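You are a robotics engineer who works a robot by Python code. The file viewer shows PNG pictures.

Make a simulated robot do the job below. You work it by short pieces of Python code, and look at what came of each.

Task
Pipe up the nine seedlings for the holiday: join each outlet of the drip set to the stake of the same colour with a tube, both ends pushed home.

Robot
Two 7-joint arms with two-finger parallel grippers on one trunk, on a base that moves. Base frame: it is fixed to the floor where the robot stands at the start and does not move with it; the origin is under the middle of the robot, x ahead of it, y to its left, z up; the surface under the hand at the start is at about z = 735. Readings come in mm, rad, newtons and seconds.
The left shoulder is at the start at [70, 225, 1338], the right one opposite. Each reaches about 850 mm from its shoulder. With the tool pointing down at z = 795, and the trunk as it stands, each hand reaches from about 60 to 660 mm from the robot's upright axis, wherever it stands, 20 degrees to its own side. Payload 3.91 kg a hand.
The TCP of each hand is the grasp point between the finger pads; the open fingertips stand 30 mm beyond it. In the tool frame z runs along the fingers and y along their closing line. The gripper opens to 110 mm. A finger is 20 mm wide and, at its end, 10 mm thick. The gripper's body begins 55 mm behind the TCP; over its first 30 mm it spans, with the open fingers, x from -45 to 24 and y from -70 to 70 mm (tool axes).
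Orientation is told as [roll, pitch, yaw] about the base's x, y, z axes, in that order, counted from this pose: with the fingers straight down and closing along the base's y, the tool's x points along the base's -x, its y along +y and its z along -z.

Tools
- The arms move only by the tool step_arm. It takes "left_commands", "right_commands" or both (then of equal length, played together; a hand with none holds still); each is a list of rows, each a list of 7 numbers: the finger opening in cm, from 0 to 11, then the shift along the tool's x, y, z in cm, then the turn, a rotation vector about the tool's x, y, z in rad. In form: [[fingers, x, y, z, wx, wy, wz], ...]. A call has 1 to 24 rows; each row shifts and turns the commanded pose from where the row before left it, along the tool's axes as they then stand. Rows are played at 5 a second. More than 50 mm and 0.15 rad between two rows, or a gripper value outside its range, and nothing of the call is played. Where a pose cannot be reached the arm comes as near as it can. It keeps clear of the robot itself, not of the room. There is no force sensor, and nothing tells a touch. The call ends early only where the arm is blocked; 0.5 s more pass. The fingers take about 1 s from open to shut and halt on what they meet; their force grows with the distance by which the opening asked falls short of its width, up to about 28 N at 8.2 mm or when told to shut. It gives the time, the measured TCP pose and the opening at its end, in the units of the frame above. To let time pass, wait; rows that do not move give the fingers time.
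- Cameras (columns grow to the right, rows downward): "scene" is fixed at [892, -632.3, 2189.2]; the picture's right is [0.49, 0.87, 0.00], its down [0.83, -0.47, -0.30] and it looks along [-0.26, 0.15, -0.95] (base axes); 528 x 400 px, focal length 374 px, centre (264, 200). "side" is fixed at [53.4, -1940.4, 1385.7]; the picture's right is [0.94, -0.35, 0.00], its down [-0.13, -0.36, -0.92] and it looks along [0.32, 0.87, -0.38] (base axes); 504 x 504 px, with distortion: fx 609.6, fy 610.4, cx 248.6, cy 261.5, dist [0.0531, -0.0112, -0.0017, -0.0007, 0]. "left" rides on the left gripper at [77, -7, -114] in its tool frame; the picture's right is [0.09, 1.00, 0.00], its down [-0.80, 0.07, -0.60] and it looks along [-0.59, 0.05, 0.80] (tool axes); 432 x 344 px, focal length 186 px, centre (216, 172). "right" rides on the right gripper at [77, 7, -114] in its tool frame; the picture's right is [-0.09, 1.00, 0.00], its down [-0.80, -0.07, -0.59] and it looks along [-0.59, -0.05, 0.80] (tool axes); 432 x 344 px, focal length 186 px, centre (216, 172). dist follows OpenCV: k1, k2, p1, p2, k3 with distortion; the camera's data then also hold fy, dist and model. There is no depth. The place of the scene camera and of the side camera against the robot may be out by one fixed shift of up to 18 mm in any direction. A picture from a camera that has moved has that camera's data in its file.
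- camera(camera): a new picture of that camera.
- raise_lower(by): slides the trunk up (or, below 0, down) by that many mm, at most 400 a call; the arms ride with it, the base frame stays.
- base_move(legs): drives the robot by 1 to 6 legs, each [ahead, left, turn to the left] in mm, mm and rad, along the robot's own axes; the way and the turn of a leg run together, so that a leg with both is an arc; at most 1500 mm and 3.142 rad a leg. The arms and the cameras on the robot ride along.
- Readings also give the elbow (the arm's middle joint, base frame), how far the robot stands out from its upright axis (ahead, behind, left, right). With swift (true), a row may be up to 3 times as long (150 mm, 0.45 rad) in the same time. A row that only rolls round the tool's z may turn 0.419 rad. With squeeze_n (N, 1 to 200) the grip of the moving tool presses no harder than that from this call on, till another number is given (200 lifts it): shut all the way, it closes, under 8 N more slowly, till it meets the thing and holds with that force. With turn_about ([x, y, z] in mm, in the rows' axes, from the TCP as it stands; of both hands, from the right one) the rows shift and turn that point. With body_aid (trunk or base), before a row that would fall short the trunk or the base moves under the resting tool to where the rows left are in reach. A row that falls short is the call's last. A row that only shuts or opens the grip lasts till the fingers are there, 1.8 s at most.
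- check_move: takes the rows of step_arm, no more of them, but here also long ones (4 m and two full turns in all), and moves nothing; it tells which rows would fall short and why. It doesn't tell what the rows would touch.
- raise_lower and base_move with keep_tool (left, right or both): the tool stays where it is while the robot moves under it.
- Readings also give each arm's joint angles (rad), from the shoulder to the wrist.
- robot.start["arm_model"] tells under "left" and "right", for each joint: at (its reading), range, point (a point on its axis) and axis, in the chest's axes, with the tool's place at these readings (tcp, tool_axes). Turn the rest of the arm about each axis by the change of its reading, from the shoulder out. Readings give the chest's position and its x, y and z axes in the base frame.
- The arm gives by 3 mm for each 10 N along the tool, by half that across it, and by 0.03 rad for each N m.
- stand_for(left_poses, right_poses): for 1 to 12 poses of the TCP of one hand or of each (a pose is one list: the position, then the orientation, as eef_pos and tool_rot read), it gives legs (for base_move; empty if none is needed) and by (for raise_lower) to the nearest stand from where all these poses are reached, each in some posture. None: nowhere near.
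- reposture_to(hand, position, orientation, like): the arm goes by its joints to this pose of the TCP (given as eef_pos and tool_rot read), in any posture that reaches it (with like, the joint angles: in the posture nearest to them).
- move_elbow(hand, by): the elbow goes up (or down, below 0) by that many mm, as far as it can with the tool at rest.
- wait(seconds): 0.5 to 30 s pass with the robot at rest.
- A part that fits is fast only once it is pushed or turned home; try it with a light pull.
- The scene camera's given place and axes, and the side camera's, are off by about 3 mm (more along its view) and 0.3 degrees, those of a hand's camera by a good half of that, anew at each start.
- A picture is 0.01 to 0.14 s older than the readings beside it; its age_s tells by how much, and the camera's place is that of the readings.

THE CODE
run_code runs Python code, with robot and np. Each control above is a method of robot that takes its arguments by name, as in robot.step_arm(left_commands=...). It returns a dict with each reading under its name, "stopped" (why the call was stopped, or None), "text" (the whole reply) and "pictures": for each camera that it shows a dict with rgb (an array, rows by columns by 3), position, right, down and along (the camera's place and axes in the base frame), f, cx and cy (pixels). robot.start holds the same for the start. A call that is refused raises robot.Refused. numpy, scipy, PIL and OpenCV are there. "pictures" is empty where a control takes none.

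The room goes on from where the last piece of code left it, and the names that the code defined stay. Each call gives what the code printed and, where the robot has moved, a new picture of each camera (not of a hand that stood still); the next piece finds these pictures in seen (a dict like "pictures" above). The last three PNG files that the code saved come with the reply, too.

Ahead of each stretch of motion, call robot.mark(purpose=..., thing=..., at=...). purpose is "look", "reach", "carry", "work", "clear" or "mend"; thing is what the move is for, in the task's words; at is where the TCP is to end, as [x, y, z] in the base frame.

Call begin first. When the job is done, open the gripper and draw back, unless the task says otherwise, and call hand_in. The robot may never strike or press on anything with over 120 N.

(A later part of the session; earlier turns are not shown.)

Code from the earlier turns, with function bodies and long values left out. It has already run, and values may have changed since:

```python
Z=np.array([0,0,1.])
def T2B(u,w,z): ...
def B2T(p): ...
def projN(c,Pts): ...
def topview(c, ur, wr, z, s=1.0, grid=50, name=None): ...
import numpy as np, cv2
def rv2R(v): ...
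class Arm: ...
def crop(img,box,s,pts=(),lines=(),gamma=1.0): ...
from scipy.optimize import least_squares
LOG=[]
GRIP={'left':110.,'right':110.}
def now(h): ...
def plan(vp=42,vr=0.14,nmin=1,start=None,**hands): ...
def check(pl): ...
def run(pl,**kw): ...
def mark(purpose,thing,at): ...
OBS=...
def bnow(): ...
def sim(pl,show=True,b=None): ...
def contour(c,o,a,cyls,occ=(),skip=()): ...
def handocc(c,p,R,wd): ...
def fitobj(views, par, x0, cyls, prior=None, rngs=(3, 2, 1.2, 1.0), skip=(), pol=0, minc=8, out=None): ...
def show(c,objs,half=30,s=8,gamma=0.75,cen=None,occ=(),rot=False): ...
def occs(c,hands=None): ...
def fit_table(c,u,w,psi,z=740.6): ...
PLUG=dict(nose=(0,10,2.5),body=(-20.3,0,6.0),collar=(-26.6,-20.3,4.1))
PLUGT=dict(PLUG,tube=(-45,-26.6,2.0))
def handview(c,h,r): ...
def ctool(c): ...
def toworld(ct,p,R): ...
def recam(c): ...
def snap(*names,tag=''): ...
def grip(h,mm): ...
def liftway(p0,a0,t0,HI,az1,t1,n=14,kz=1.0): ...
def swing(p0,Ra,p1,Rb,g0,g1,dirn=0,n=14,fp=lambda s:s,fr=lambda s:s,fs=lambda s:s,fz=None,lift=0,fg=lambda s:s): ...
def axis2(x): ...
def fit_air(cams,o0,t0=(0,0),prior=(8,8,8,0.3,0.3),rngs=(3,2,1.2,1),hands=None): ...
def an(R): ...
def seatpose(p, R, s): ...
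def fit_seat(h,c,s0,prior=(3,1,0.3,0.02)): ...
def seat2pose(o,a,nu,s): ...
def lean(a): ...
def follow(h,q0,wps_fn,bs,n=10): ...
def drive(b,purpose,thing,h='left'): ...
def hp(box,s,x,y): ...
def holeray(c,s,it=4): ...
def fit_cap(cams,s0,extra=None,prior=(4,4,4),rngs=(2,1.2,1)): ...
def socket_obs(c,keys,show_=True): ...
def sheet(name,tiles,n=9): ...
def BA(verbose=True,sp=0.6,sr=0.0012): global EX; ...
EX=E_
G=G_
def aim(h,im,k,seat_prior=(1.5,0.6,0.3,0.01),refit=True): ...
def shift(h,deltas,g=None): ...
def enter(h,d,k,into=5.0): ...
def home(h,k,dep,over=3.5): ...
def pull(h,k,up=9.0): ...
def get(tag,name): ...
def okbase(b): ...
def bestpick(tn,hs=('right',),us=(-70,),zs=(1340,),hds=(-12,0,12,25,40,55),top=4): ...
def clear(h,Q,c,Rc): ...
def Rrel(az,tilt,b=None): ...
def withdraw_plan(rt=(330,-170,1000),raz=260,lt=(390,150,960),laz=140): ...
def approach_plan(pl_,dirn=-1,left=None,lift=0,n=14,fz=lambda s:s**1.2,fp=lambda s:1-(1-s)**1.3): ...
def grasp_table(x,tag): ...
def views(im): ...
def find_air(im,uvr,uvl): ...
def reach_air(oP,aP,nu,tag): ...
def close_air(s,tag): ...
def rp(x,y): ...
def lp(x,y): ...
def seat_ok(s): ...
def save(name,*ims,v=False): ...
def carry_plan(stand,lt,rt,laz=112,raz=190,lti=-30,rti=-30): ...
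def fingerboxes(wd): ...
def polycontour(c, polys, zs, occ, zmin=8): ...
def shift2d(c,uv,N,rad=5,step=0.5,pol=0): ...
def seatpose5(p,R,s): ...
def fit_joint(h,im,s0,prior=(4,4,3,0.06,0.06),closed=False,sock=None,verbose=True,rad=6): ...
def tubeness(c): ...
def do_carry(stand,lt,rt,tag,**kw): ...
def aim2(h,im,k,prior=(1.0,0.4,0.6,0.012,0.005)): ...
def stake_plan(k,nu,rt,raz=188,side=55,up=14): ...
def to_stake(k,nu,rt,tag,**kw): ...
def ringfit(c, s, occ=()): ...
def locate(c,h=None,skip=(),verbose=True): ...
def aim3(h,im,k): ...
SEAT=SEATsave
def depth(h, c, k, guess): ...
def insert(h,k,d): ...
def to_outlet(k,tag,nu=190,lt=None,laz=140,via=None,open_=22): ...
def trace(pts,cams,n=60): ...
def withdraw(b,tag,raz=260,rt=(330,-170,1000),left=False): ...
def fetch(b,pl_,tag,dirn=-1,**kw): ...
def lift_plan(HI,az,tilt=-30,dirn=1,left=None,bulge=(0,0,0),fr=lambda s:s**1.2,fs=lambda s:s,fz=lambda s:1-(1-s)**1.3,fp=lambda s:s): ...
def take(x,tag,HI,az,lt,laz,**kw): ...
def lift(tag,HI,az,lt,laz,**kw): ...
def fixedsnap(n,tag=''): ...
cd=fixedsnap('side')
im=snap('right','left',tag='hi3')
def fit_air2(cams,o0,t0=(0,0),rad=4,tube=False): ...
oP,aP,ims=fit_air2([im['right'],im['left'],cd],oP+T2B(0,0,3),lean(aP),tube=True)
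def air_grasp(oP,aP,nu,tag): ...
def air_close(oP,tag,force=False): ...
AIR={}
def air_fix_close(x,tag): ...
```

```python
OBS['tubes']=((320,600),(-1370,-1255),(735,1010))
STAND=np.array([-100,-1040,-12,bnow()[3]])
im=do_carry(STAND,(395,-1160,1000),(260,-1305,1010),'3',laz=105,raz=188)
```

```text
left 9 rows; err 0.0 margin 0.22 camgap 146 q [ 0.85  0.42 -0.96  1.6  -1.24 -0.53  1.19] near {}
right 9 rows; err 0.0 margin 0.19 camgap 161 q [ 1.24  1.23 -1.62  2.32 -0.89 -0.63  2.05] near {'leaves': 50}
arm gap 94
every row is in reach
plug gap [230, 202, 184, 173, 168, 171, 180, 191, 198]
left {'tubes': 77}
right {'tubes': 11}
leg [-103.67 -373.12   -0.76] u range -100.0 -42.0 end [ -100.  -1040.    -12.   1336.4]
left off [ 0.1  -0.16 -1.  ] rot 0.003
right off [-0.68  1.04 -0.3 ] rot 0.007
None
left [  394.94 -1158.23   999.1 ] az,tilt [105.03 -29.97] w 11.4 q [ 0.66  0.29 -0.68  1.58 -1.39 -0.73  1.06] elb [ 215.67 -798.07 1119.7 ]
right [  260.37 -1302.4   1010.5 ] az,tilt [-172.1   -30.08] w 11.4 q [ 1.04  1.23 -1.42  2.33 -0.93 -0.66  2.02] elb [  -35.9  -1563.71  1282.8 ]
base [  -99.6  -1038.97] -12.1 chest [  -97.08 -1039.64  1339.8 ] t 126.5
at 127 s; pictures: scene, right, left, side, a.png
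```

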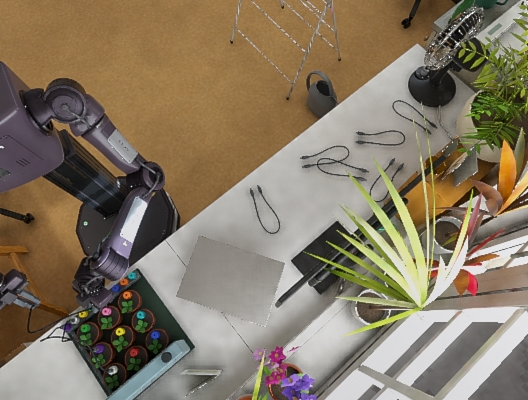

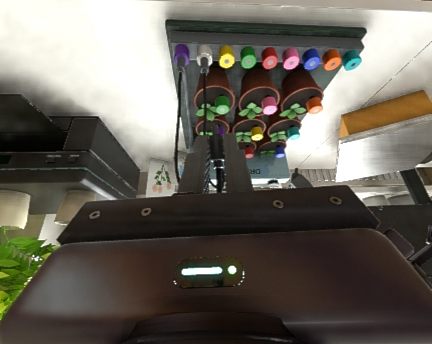

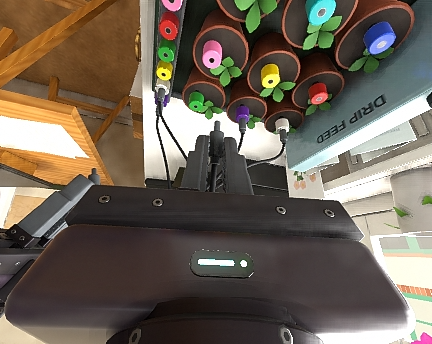

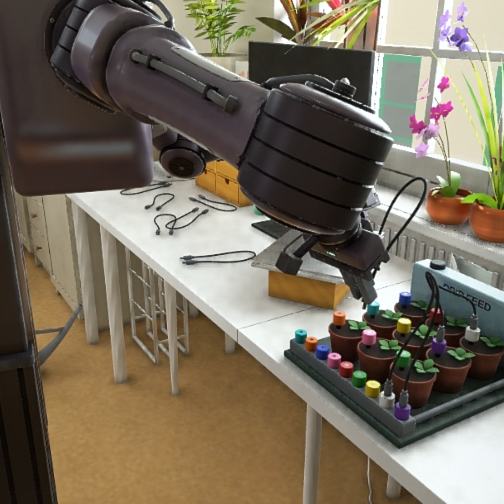

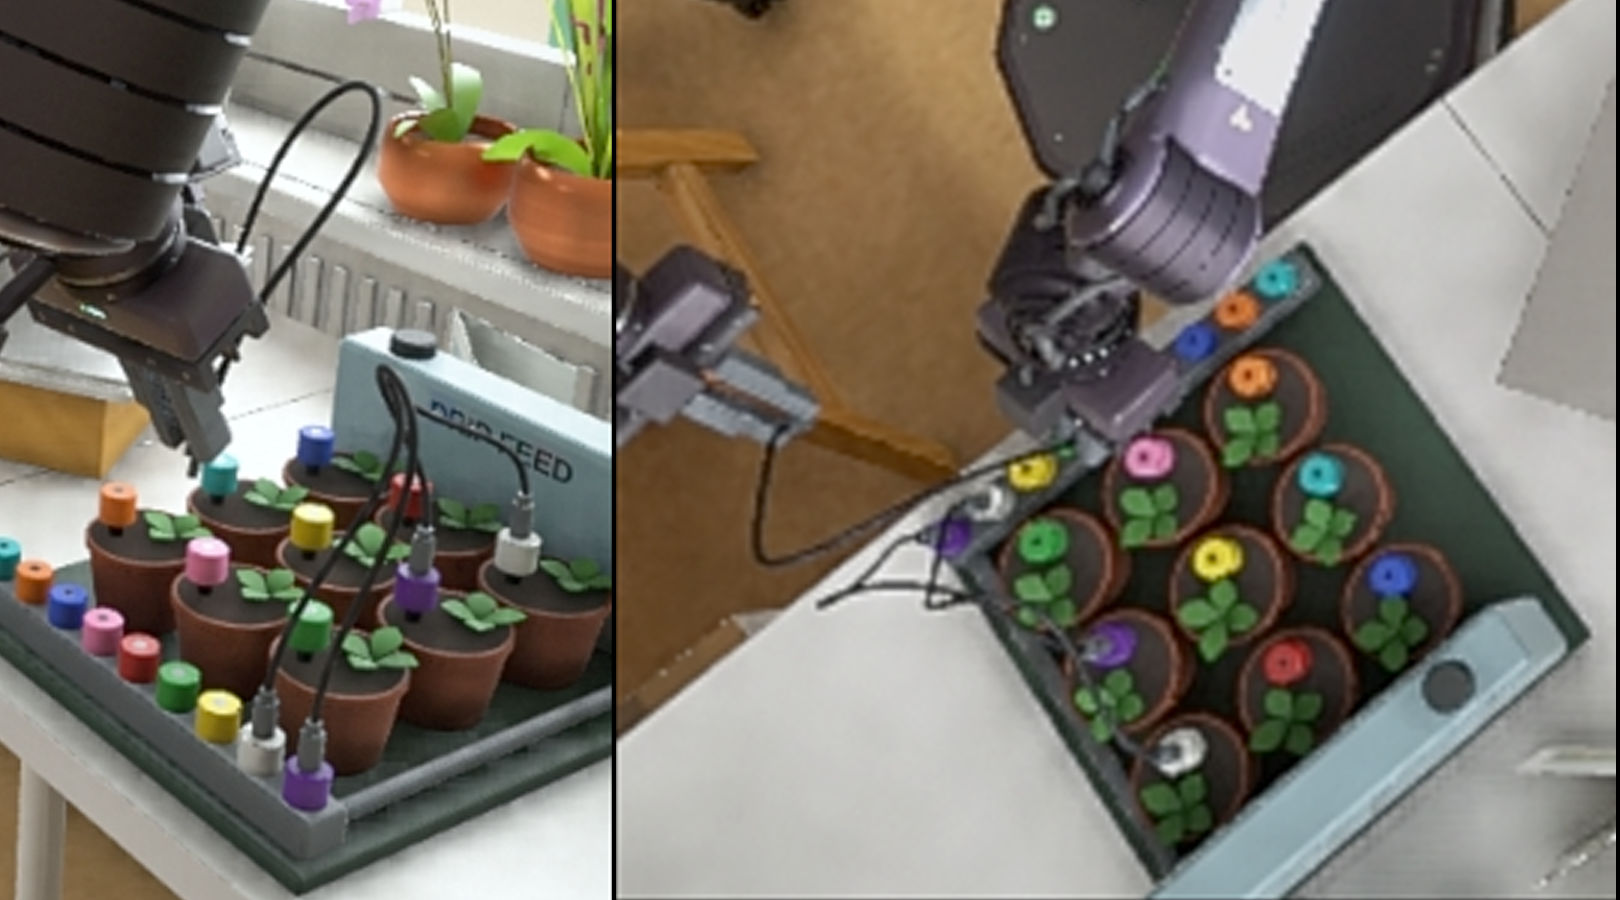

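```python
def side_check(h,im,k):
    oh='right' if h=='left' else 'left'
    x,cov,tiles=fit_joint(h,im,SEAT[h],prior=(1.0,0.4,1.0,0.012,0.005),closed=True,sock=G[k],rad=4,verbose=False); c=im[h]; F=an(c['tR'])
    o,a=seatpose5(c['tp'],c['tR'],x[:5]); d=G[k]+x[8:11]-(o+a*10); print('two-view: seat',x[:3],'y %.2f n %.2f down %.2f'%(d@F[:,1],(d*[1,1,0])@F[:,2],-d[2]))
    return tiles[1]
def to_stake(k,nu,rt,tag,**kw):
    pl,ph,good_=stake_plan(k,nu,rt,**kw)
    if not good_: return None,None
    mark('carry','tube',ph); run(pl); im=snap('right','left',tag='hov'+tag)
    s,i1=fit_seat('left',im['left'],SEAT['left'],prior=(1.0,0.4,0.1,0.005))
    d,t=aim3('left',im,k); save('a.png',t,side_check('left',im,k)); return im,d
im,d=to_stake('s_green',100,(258,-1300,970),'3',raz=186,side=45)
```

```text
left 8 rows; err 0.0 margin 0.20 camgap 139 q [ 0.68  0.23 -1.09  1.2  -0.62 -0.26  0.62] near {'set': 69, 'tubes': -15}
right 8 rows; err 0.0 margin 0.20 camgap 149 q [ 0.62  1.3  -1.39  2.29 -0.12 -0.78  1.39] near {'tubes': 42}
arm gap 66
every row is in reach
plug gap [192, 184, 178, 174, 170, 165, 162, 161]
left off [-0.85 -0.14  0.69] rot 0.004
right off [ 0.71 -0.97 -0.6 ] rot 0.002
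left seat a,y,n [ 32.37  -0.09 -18.98] lean 2.3 sd [0.15 0.1  0.1 ] (44, 0.19081634530249017)
left pose error [ 1.01 -1.4  -1.15] [ 2.39 -1.09 -0.77] sd [0.3  0.43 0.42] {'o_yellow': (0.2, -0.8), 's_pink': (-0.1, 0.3), 's_green': (-0.1, 0.0)}
tip to hole: y 0.07 n 1.53 down 7.03 axis lean [0.14 0.04]
two-view: seat [ 32.68  -0.05 -19.8 ] y 0.05 n 2.02 down 7.43
at 129 s; pictures: scene, right, left, side, a.png
```

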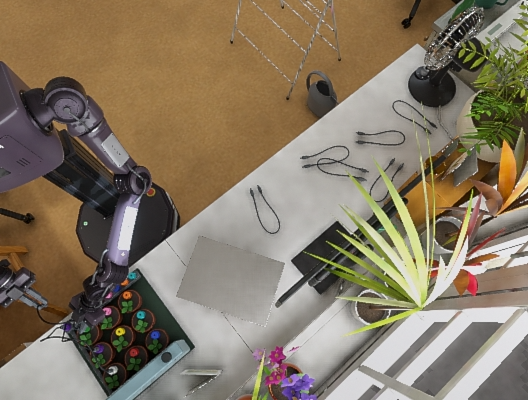

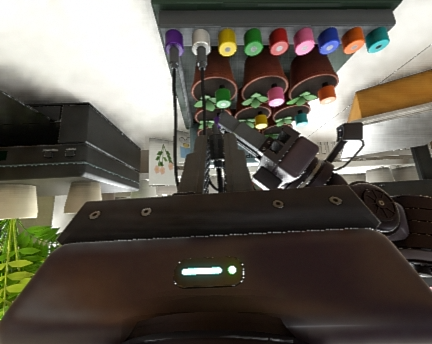

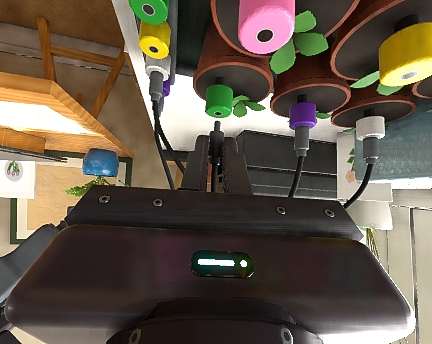

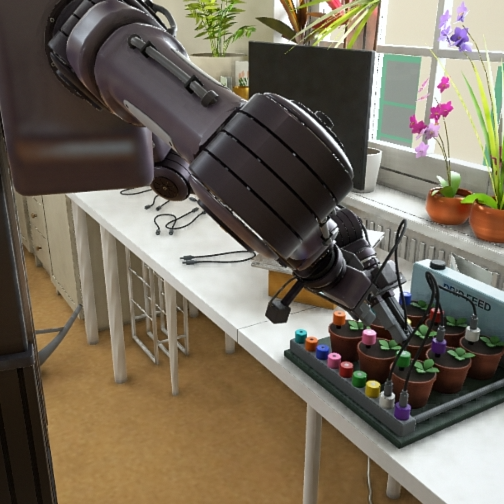

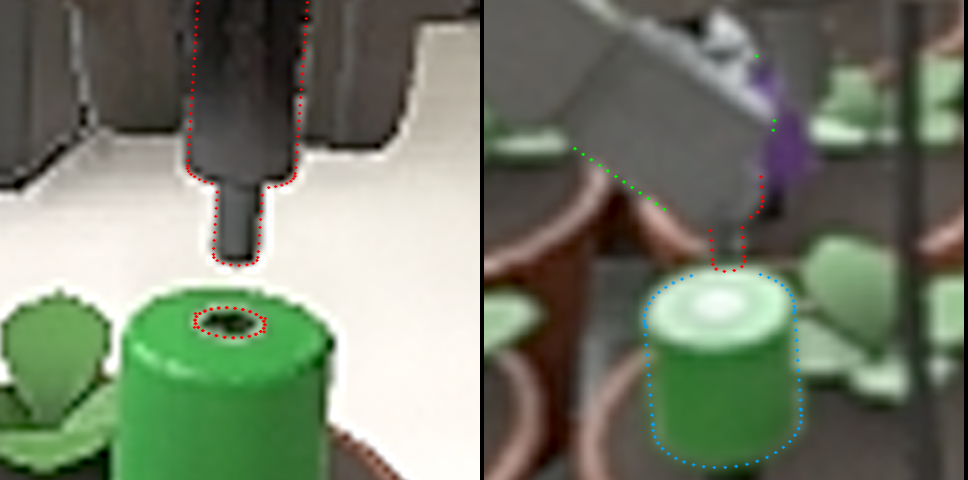

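```python
def enter(h,d,k,into=6.0):
    p,R=now(h); mark('work','tube',p+d-Z*10); dz=-d[2]+into
    run(shift(h,[d*[1,1,0]-Z*dz*0.12]+[-Z*dz*f for f in (0.23,0.25,0.22,0.18)]))
    im=snap(h,tag='in'); return depth(h,im[h],k,into-1)
okk,T=insert('left','s_green',d+an(now('left')[1])[:,2]*0.2); save('a.png',*T)
```

```text
left off [0.12 0.53 0.84] rot 0.007
depth 4.4 (sd 0.2, 4 sockets) y -0.3 n -0.6
left off [-0.05 -0.29  2.08] rot 0.002
depth 10.7 (sd 0.4, 3 sockets) y -0.3 n -0.4
left off [ 0.11 -0.53 -8.7 ] rot 0.015
at 132 s; pictures: scene, left, side, a.png
```

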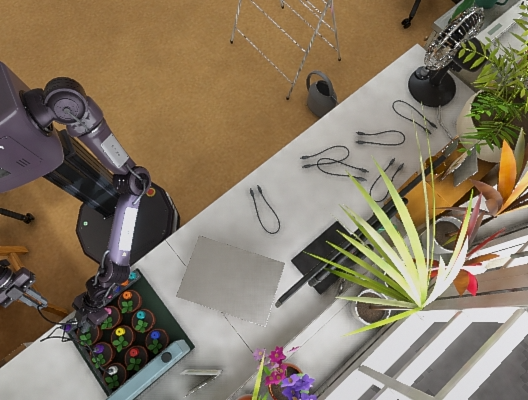

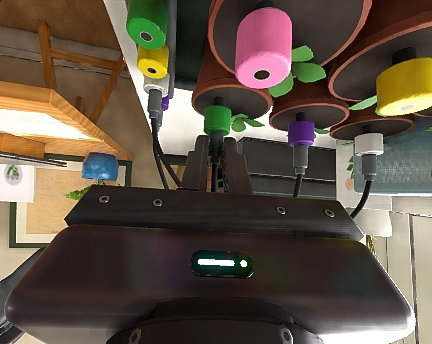

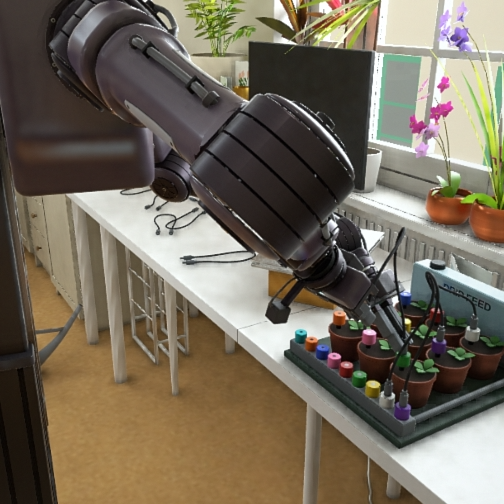

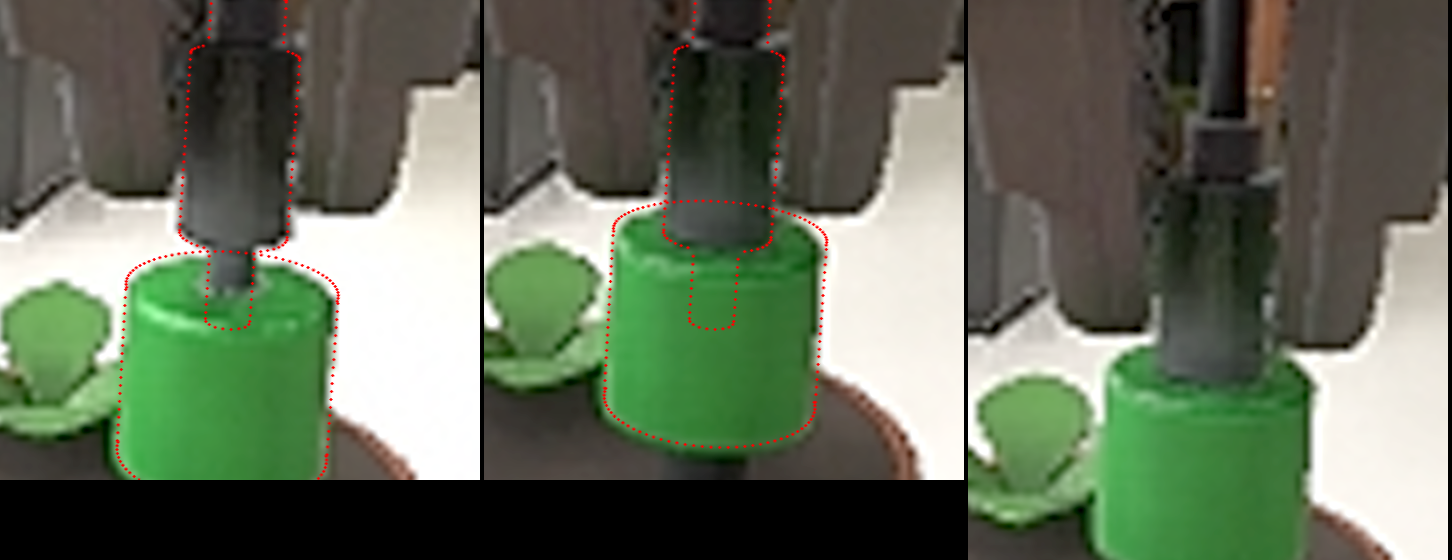

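```python
im,d=to_outlet('o_green','3',nu=184)
im2=snap('scene','side'); save('b.png',crop(im2['side']['rgb'],(300,200,504,450),4,gamma=0.8),crop(im2['scene']['rgb'],(20,250,200,400),5,gamma=0.7))
```

```text
left width 21.7 None
left 11 rows; err 0.0 margin 0.27 camgap 147 q [ 0.11  1.25 -0.86  2.24 -0.24 -0.46  1.02] near {'set': 61, 'tubes': -3}
right 11 rows; err 0.0 margin 0.24 camgap 140 q [ 0.38  0.8  -1.37  1.79  0.28 -0.72  0.99] near {'set': 22, 'tubes': 2}
arm gap 71
every row is in reach
left off [-0.38  1.86  0.1 ] rot 0.005
right off [ 1.1   0.81 -0.54] rot 0.005
right seat a,y,n [ 30.89  -0.09 -22.56] lean 0.2 sd [0.25 0.15 0.1 ] (32, 0.4909919961866379)
right pose error [-0.67 -0.77  0.61] [0.37 0.11 0.13] sd [0.37 0.23 0.23] {'o_teal': (-0.1, 0.0), 'o_orange': (0.8, -0.1), 'o_blue': (-0.2, 0.1), 'o_pink': (-0.0, 0.1), 'o_red': (0.0, 0.1), 'o_green': (-0.0, -0.2), 'o_yellow': (-0.0, -0.0)}
tip to hole: y 0.14 n 0.38 down 7.03 axis lean [-0.07 -0.06]
at 137 s; pictures: scene, right, left, side, a.png, b.png
```

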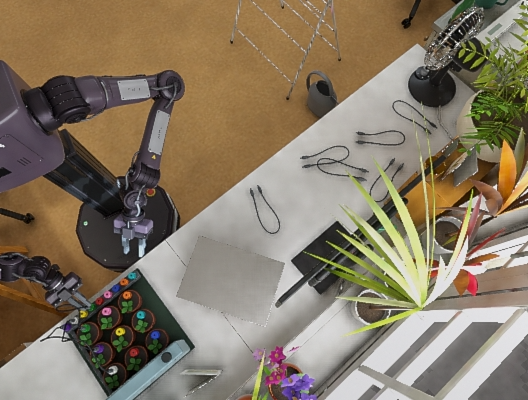

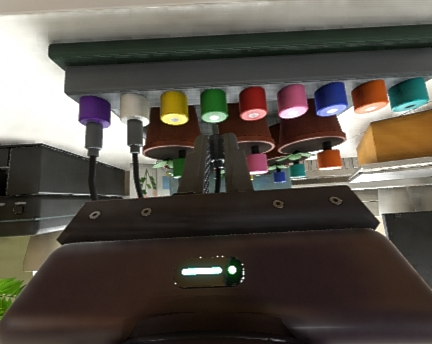

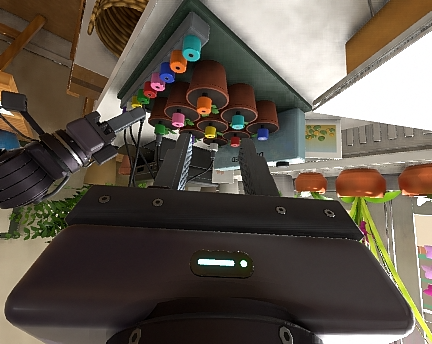

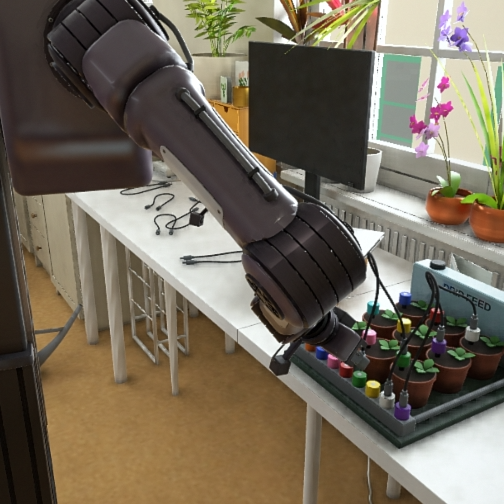

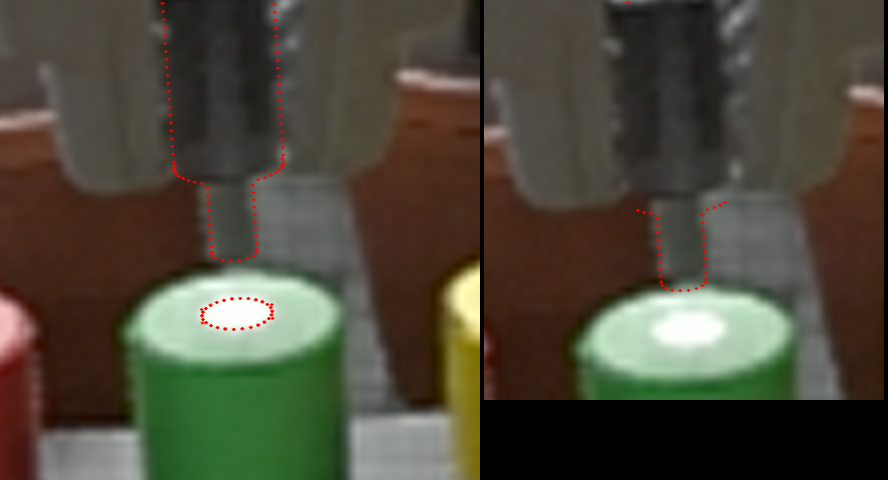

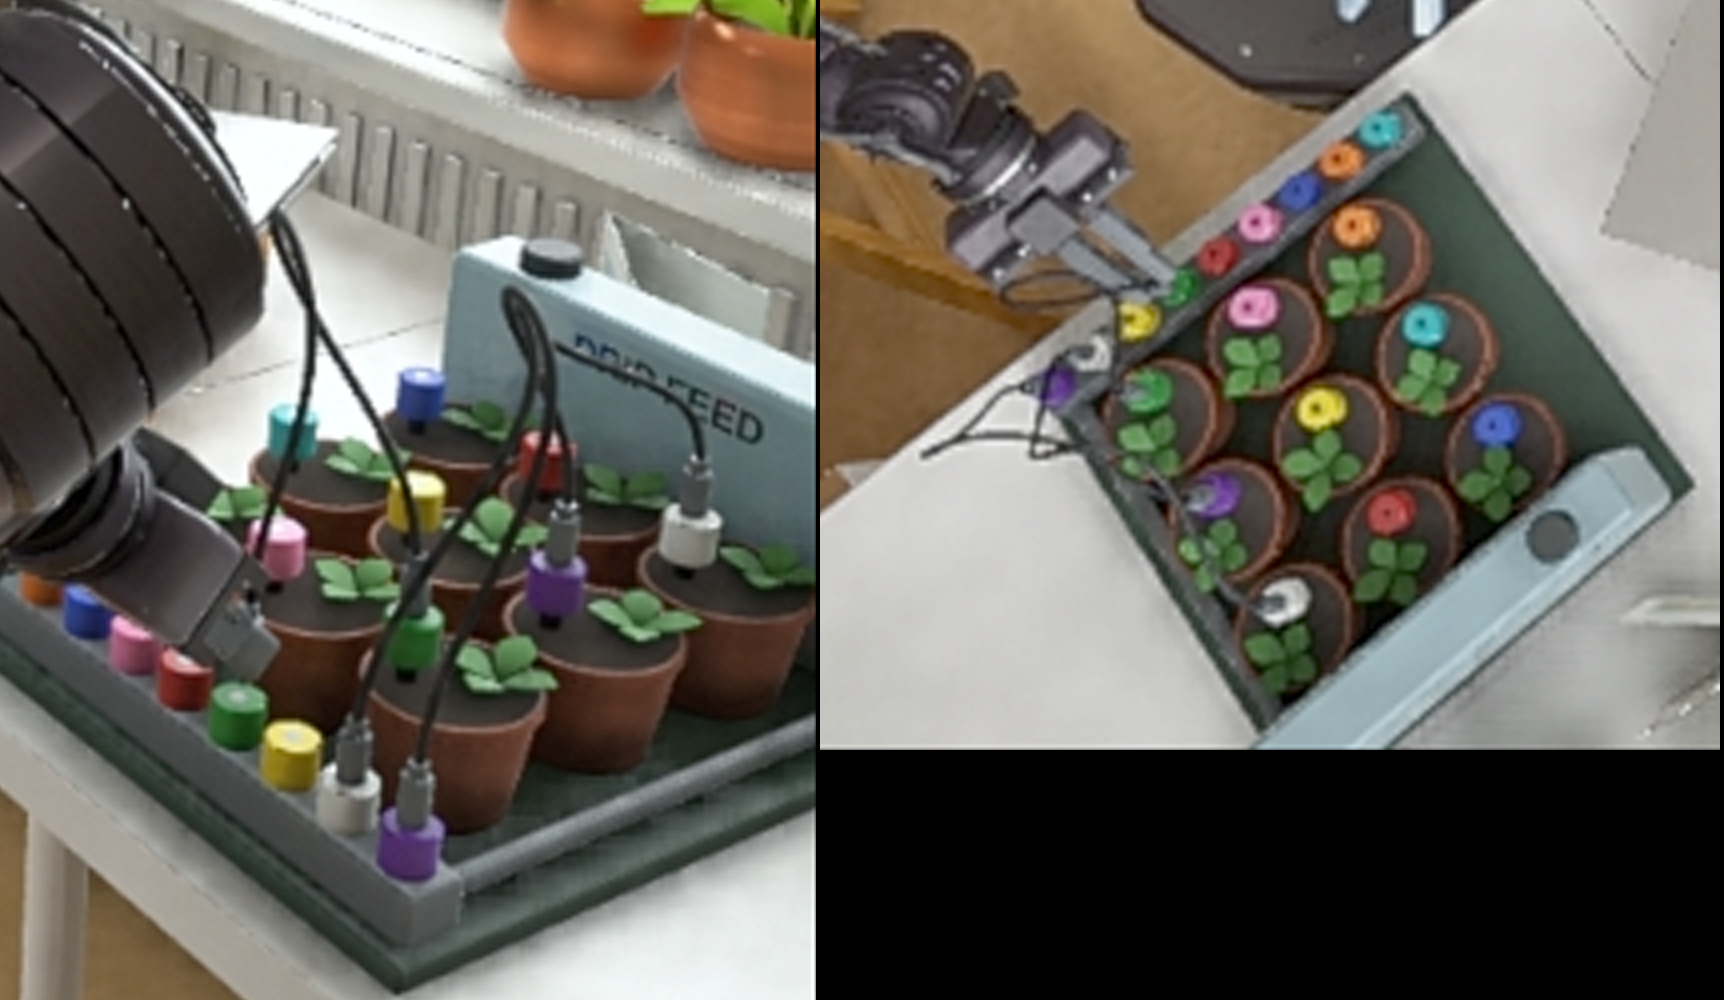

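```python
okk,T=insert('right','o_green',d); save('a.png',*T)
c=get('hi3','left')
save('b.png',topview(c,(280,600),(-650,-400),741,3,50))
for g in (((345,-480,170)),((335,-503,170))):
    pass
```

```text
right off [-0.99 -0.97  2.83] rot 0.006
depth 4.1 (sd 0.2, 5 sockets) y 0.2 n 0.1
right off [ 0.47 -0.19  4.84] rot 0.012
depth 9.7 (sd 0.2, 4 sockets) y 0.4 n 1.0
right off [ 0.2  -0.04 -8.6 ] rot 0.019
at 141 s; pictures: scene, right, side, a.png, b.png
```

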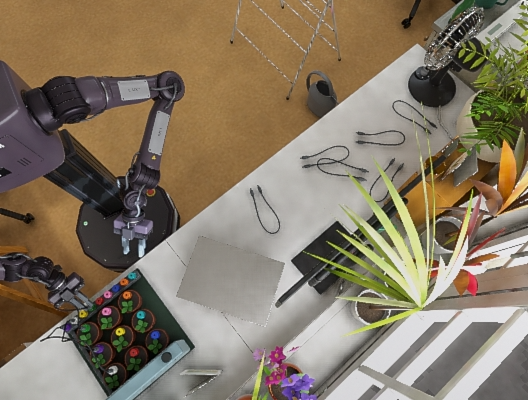

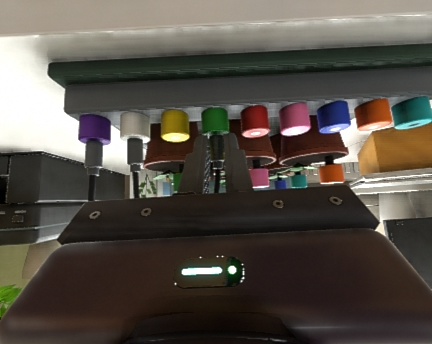

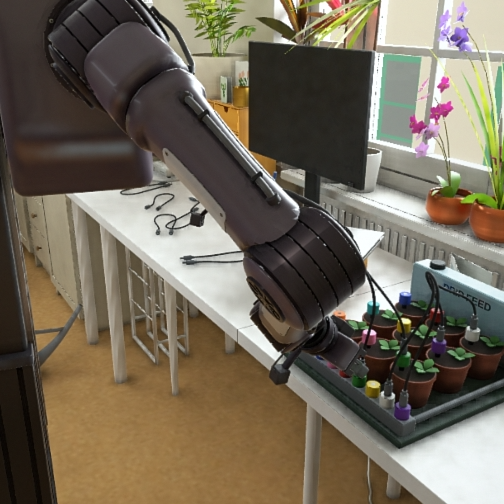

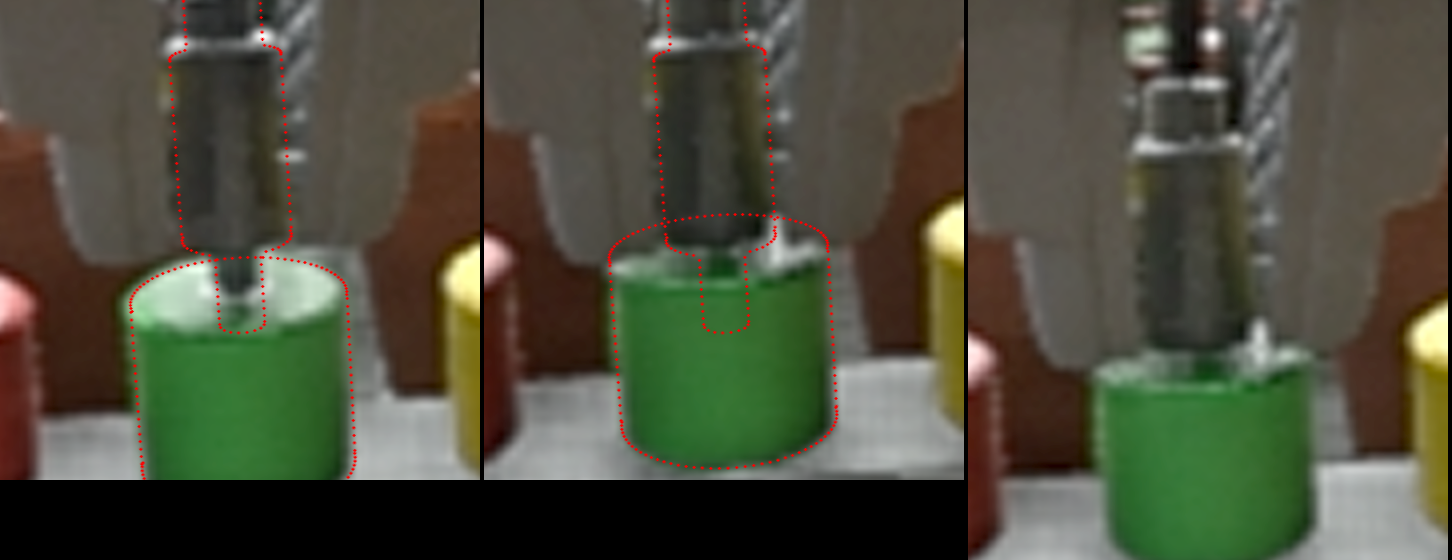

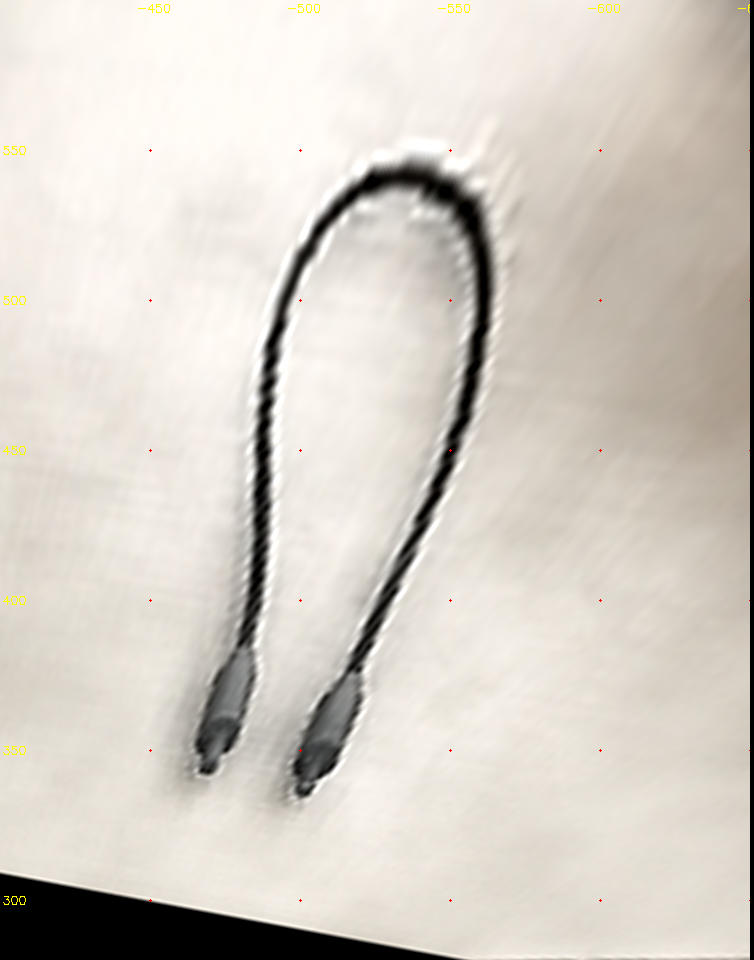

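```python
pl_=[c for c in LOG if c['tag']=='pull' and c['name']=='right']; T=[]
for c,k in zip(pl_,('o_white','o_purple','o_green')):
    T.append(crop(c['rgb'],(196,108,236,172),14,gamma=0.6)[::-1,::-1])
save('a.png',*T)
im=snap('left'); cen=projN(im['left'],G['o_green'][None])[0]
save('b.png',crop(im['left']['rgb'],(cen[0]-22,cen[1]-15,cen[0]+22,cen[1]+35),14,gamma=0.7)[::-1,::-1])
```

```text
at 141 s; pictures: a.png, b.png
```

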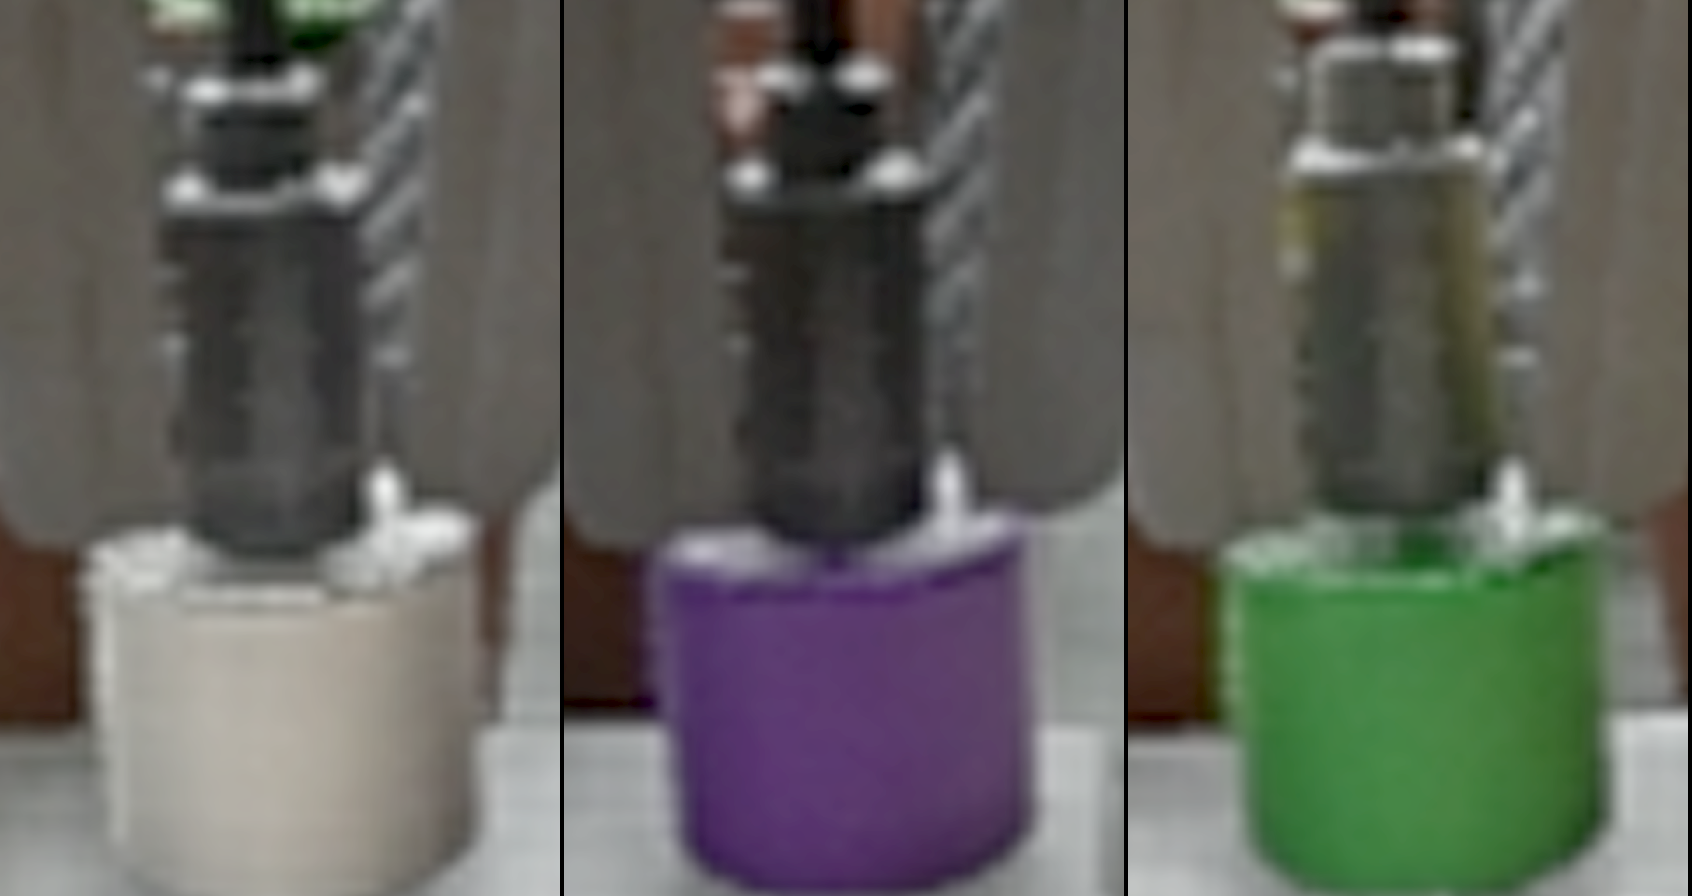

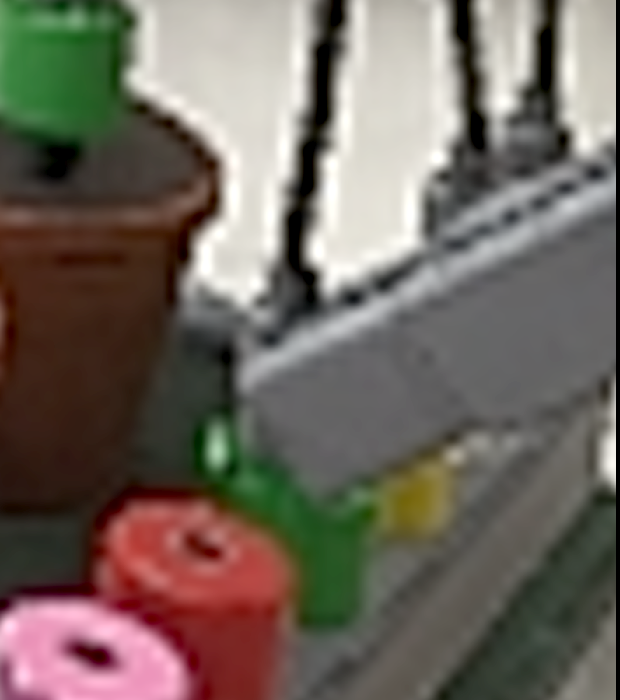

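```python
p,R=now('right'); mark('mend','tube',p-Z*1.5)
grip('right',16); run(shift('right',[Z*1.2,Z*1.2])); grip('right',0)
c1=snap('right',tag='regrip')['right']; print(now('right')[0]-p)
run(shift('right',[-Z*2,-Z*1.8,-Z*1.2,-Z*0.8])); c2=snap('right',tag='regrip2')['right']; print(now('right')[0]-p)
save('a.png',*[crop(c['rgb'],(196,102,236,172),12,gamma=0.6)[::-1,::-1] for c in (pl_[0],pl_[2],c1,c2)])
```

```text
right width 16.5 None
right off [-1.97  0.87  0.4 ] rot 0.000
right width 11.5 None
[-1.3  0.5  4.5]
right off [1.31 0.47 5.5 ] rot 0.009
[-0.1  1.2  4.2]
at 144 s; pictures: scene, right, side, a.png
```

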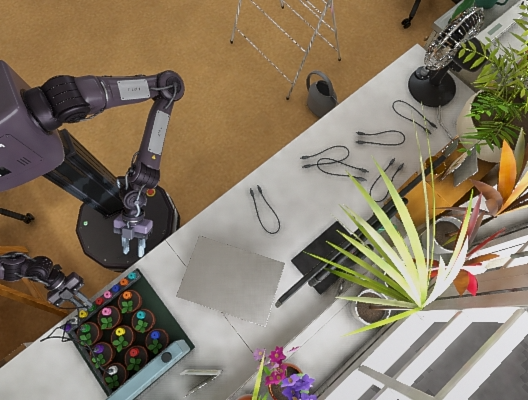

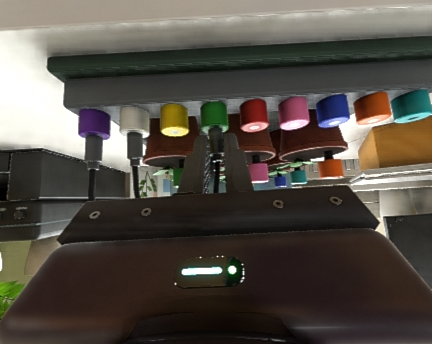

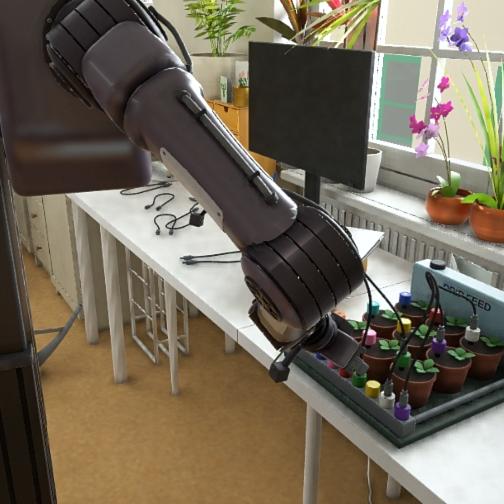

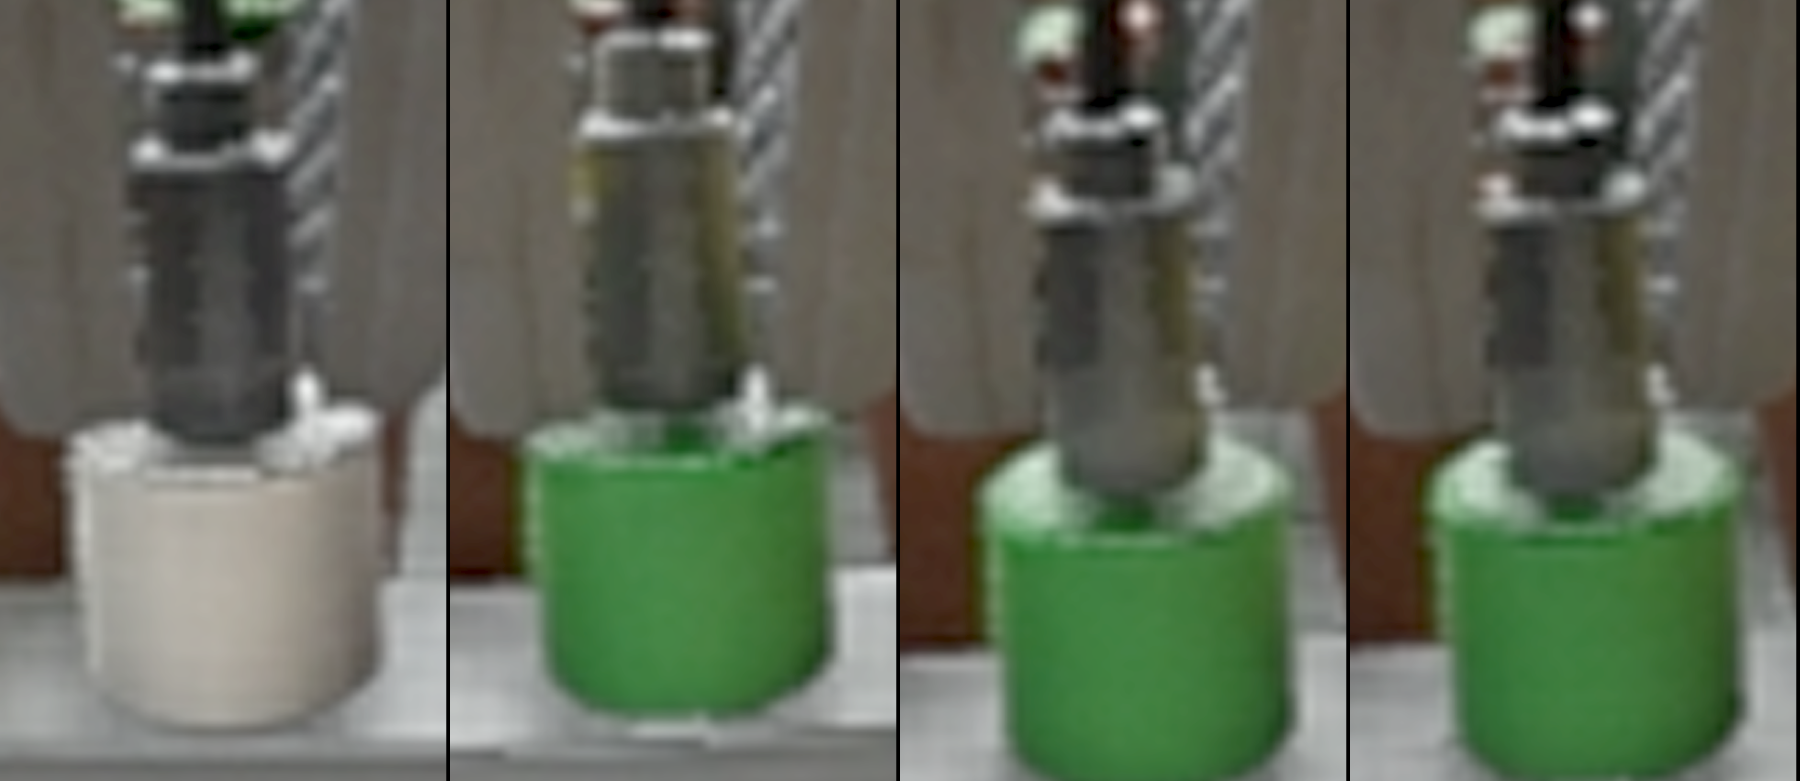

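```python
def located(c,h=None,skip=()):
    x,cov,ob=locate(c,h,skip=skip,verbose=False); p=c['tp']+x[:3]; R=rv2R(x[3:])@c['tR']; cw=dict(c); cw.update(toworld(EX[c['name']],p,R)); cw['tp'],cw['tR']=p,R; return cw
def rect(c,k,s=14,zr=(-24,32),hw=16):
    # the picture laid on the upright plane through the socket that faces the camera
    v=c['position']-G[k]; e=np.array([-v[1],v[0],0]); e/=np.linalg.norm(e); zz=np.arange(zr[1],zr[0],-1/s); yy=np.arange(-hw,hw,1/s)
    X=G[k]+zz[:,None,None]*Z+yy[None,:,None]*e; uv=projN(c,X).astype(np.float32)-0.5
    t=cv2.remap((255*(c['rgb']/255.)**0.6).astype(np.uint8),uv[...,0],uv[...,1],cv2.INTER_CUBIC); f=v*[1,1,0]; f/=np.linalg.norm(f)
    for z,r in ((20.3,6),(26.6,4.1),(0,6),(0,11),(-20,11.9)):
        th=np.linspace(-1.5,1.5,15); Pp=G[k]+Z*z+r*(np.cos(th)[:,None]*f+np.sin(th)[:,None]*e); d=Pp-c['position']; Q=c['position']+d*(((G[k]-c['position'])@f)/(d@f))[:,None]-G[k]
        for q in Q: cv2.circle(t,(int((q@e+hw)*s),int((zr[1]-q[2])*s)),1,(255,0,0),-1)
    return t
cw=located(c2); cw0=located(pl_[2])
save('a.png',rect(cw,'o_green'),rect(cw,'o_white'),rect(cw,'o_purple'),rect(cw0,'o_green'))
```

```text
at 144 s; pictures: a.png
```

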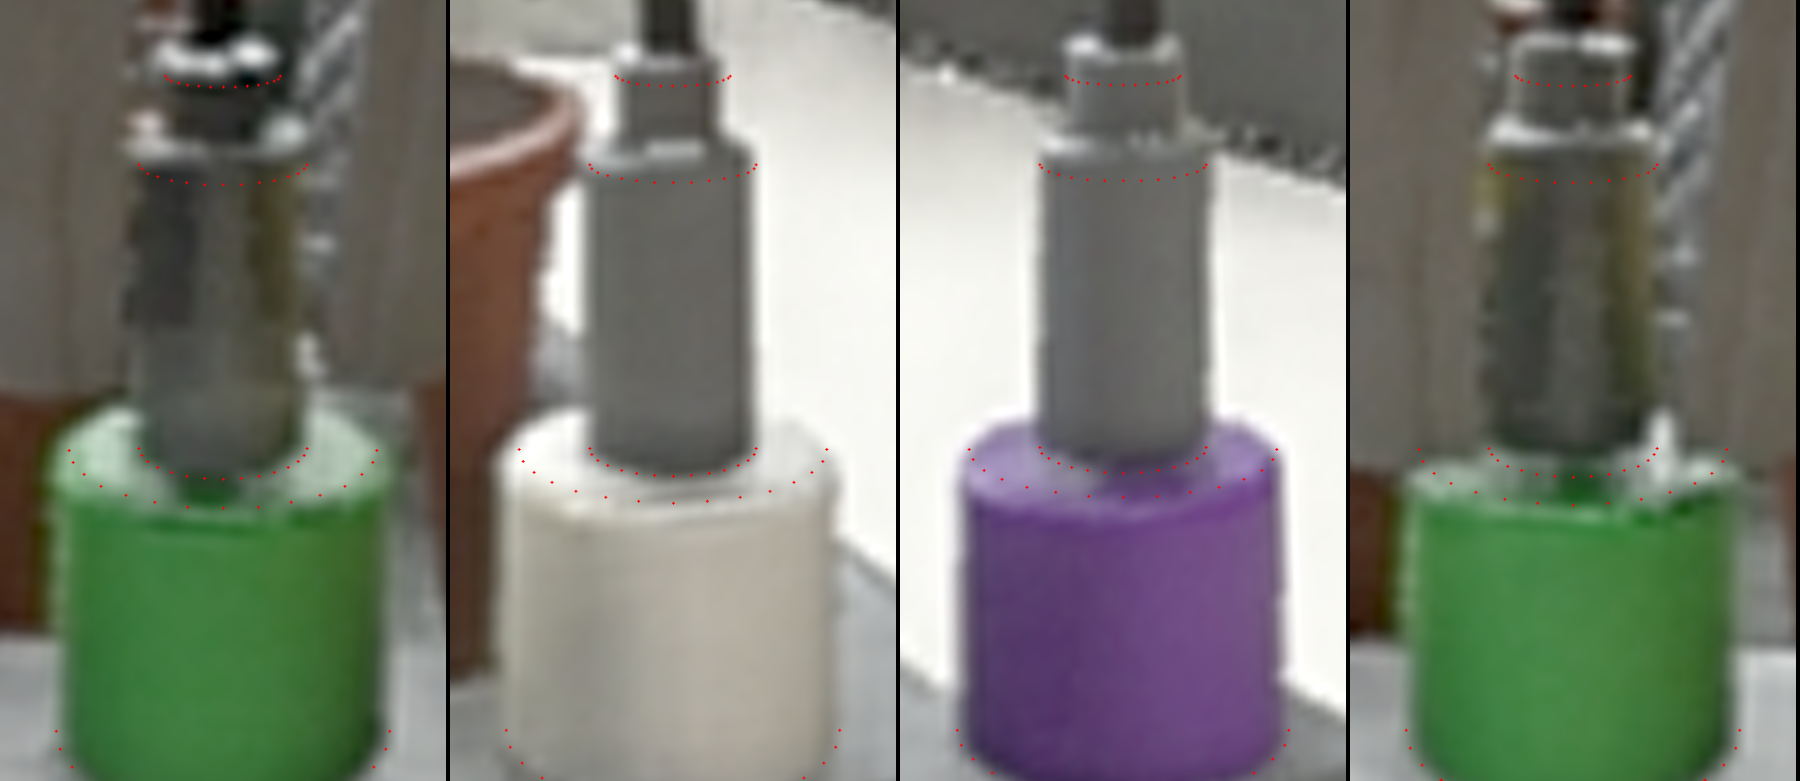

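```python
PLUG=dict(nose=(0,10,2.5),body=(-21.6,0,6.0),collar=(-27.6,-21.6,4.1)); PLUGT=dict(PLUG,tube=(-45,-27.6,2.0))
p,R=now('right'); run(shift('right',[Z*2.5,Z*2.5])); grip('right',22)
p,R=now('right'); n_=an(R)[:,2]
pt,Rt=seat2pose(G['o_purple']+Z*0.9,-Z,186,[33.5,0,-21,0]); nt=an(Rt)[:,2]
pl=plan(right=[(p+n_*42+Z*3,R,22),(pt+nt*42+Z*2,Rt,24),(pt,Rt,24)],vp=26); sim(pl); r=check(pl)
if 'every row' in r['text']:
    mark('mend','tube',pt); run(pl); c=snap('right',tag='mendp')['right']; cw=located(c)
    print((G['o_purple']+Z*0.9-cw['tp'])@an(cw['tR']))
    save('a.png',rect(cw,'o_green'),rect(cw,'o_white'),rect(cw,'o_purple'))
```

```text
right off [ 0.2  -0.04 -4.8 ] rot 0.006
right width 22.5 None
right 8 rows; err 0.0 margin 0.67 camgap 143 q [ 0.47  1.01 -1.39  1.71  0.13 -0.45  1.17] near {'set': 10, 'tubes': -12}
arm gap 191
every row is in reach
right off [ 0.57 -0.63  0.15] rot 0.006
[ 33.65   1.43 -21.07]
at 148 s; pictures: scene, right, side, a.png
```

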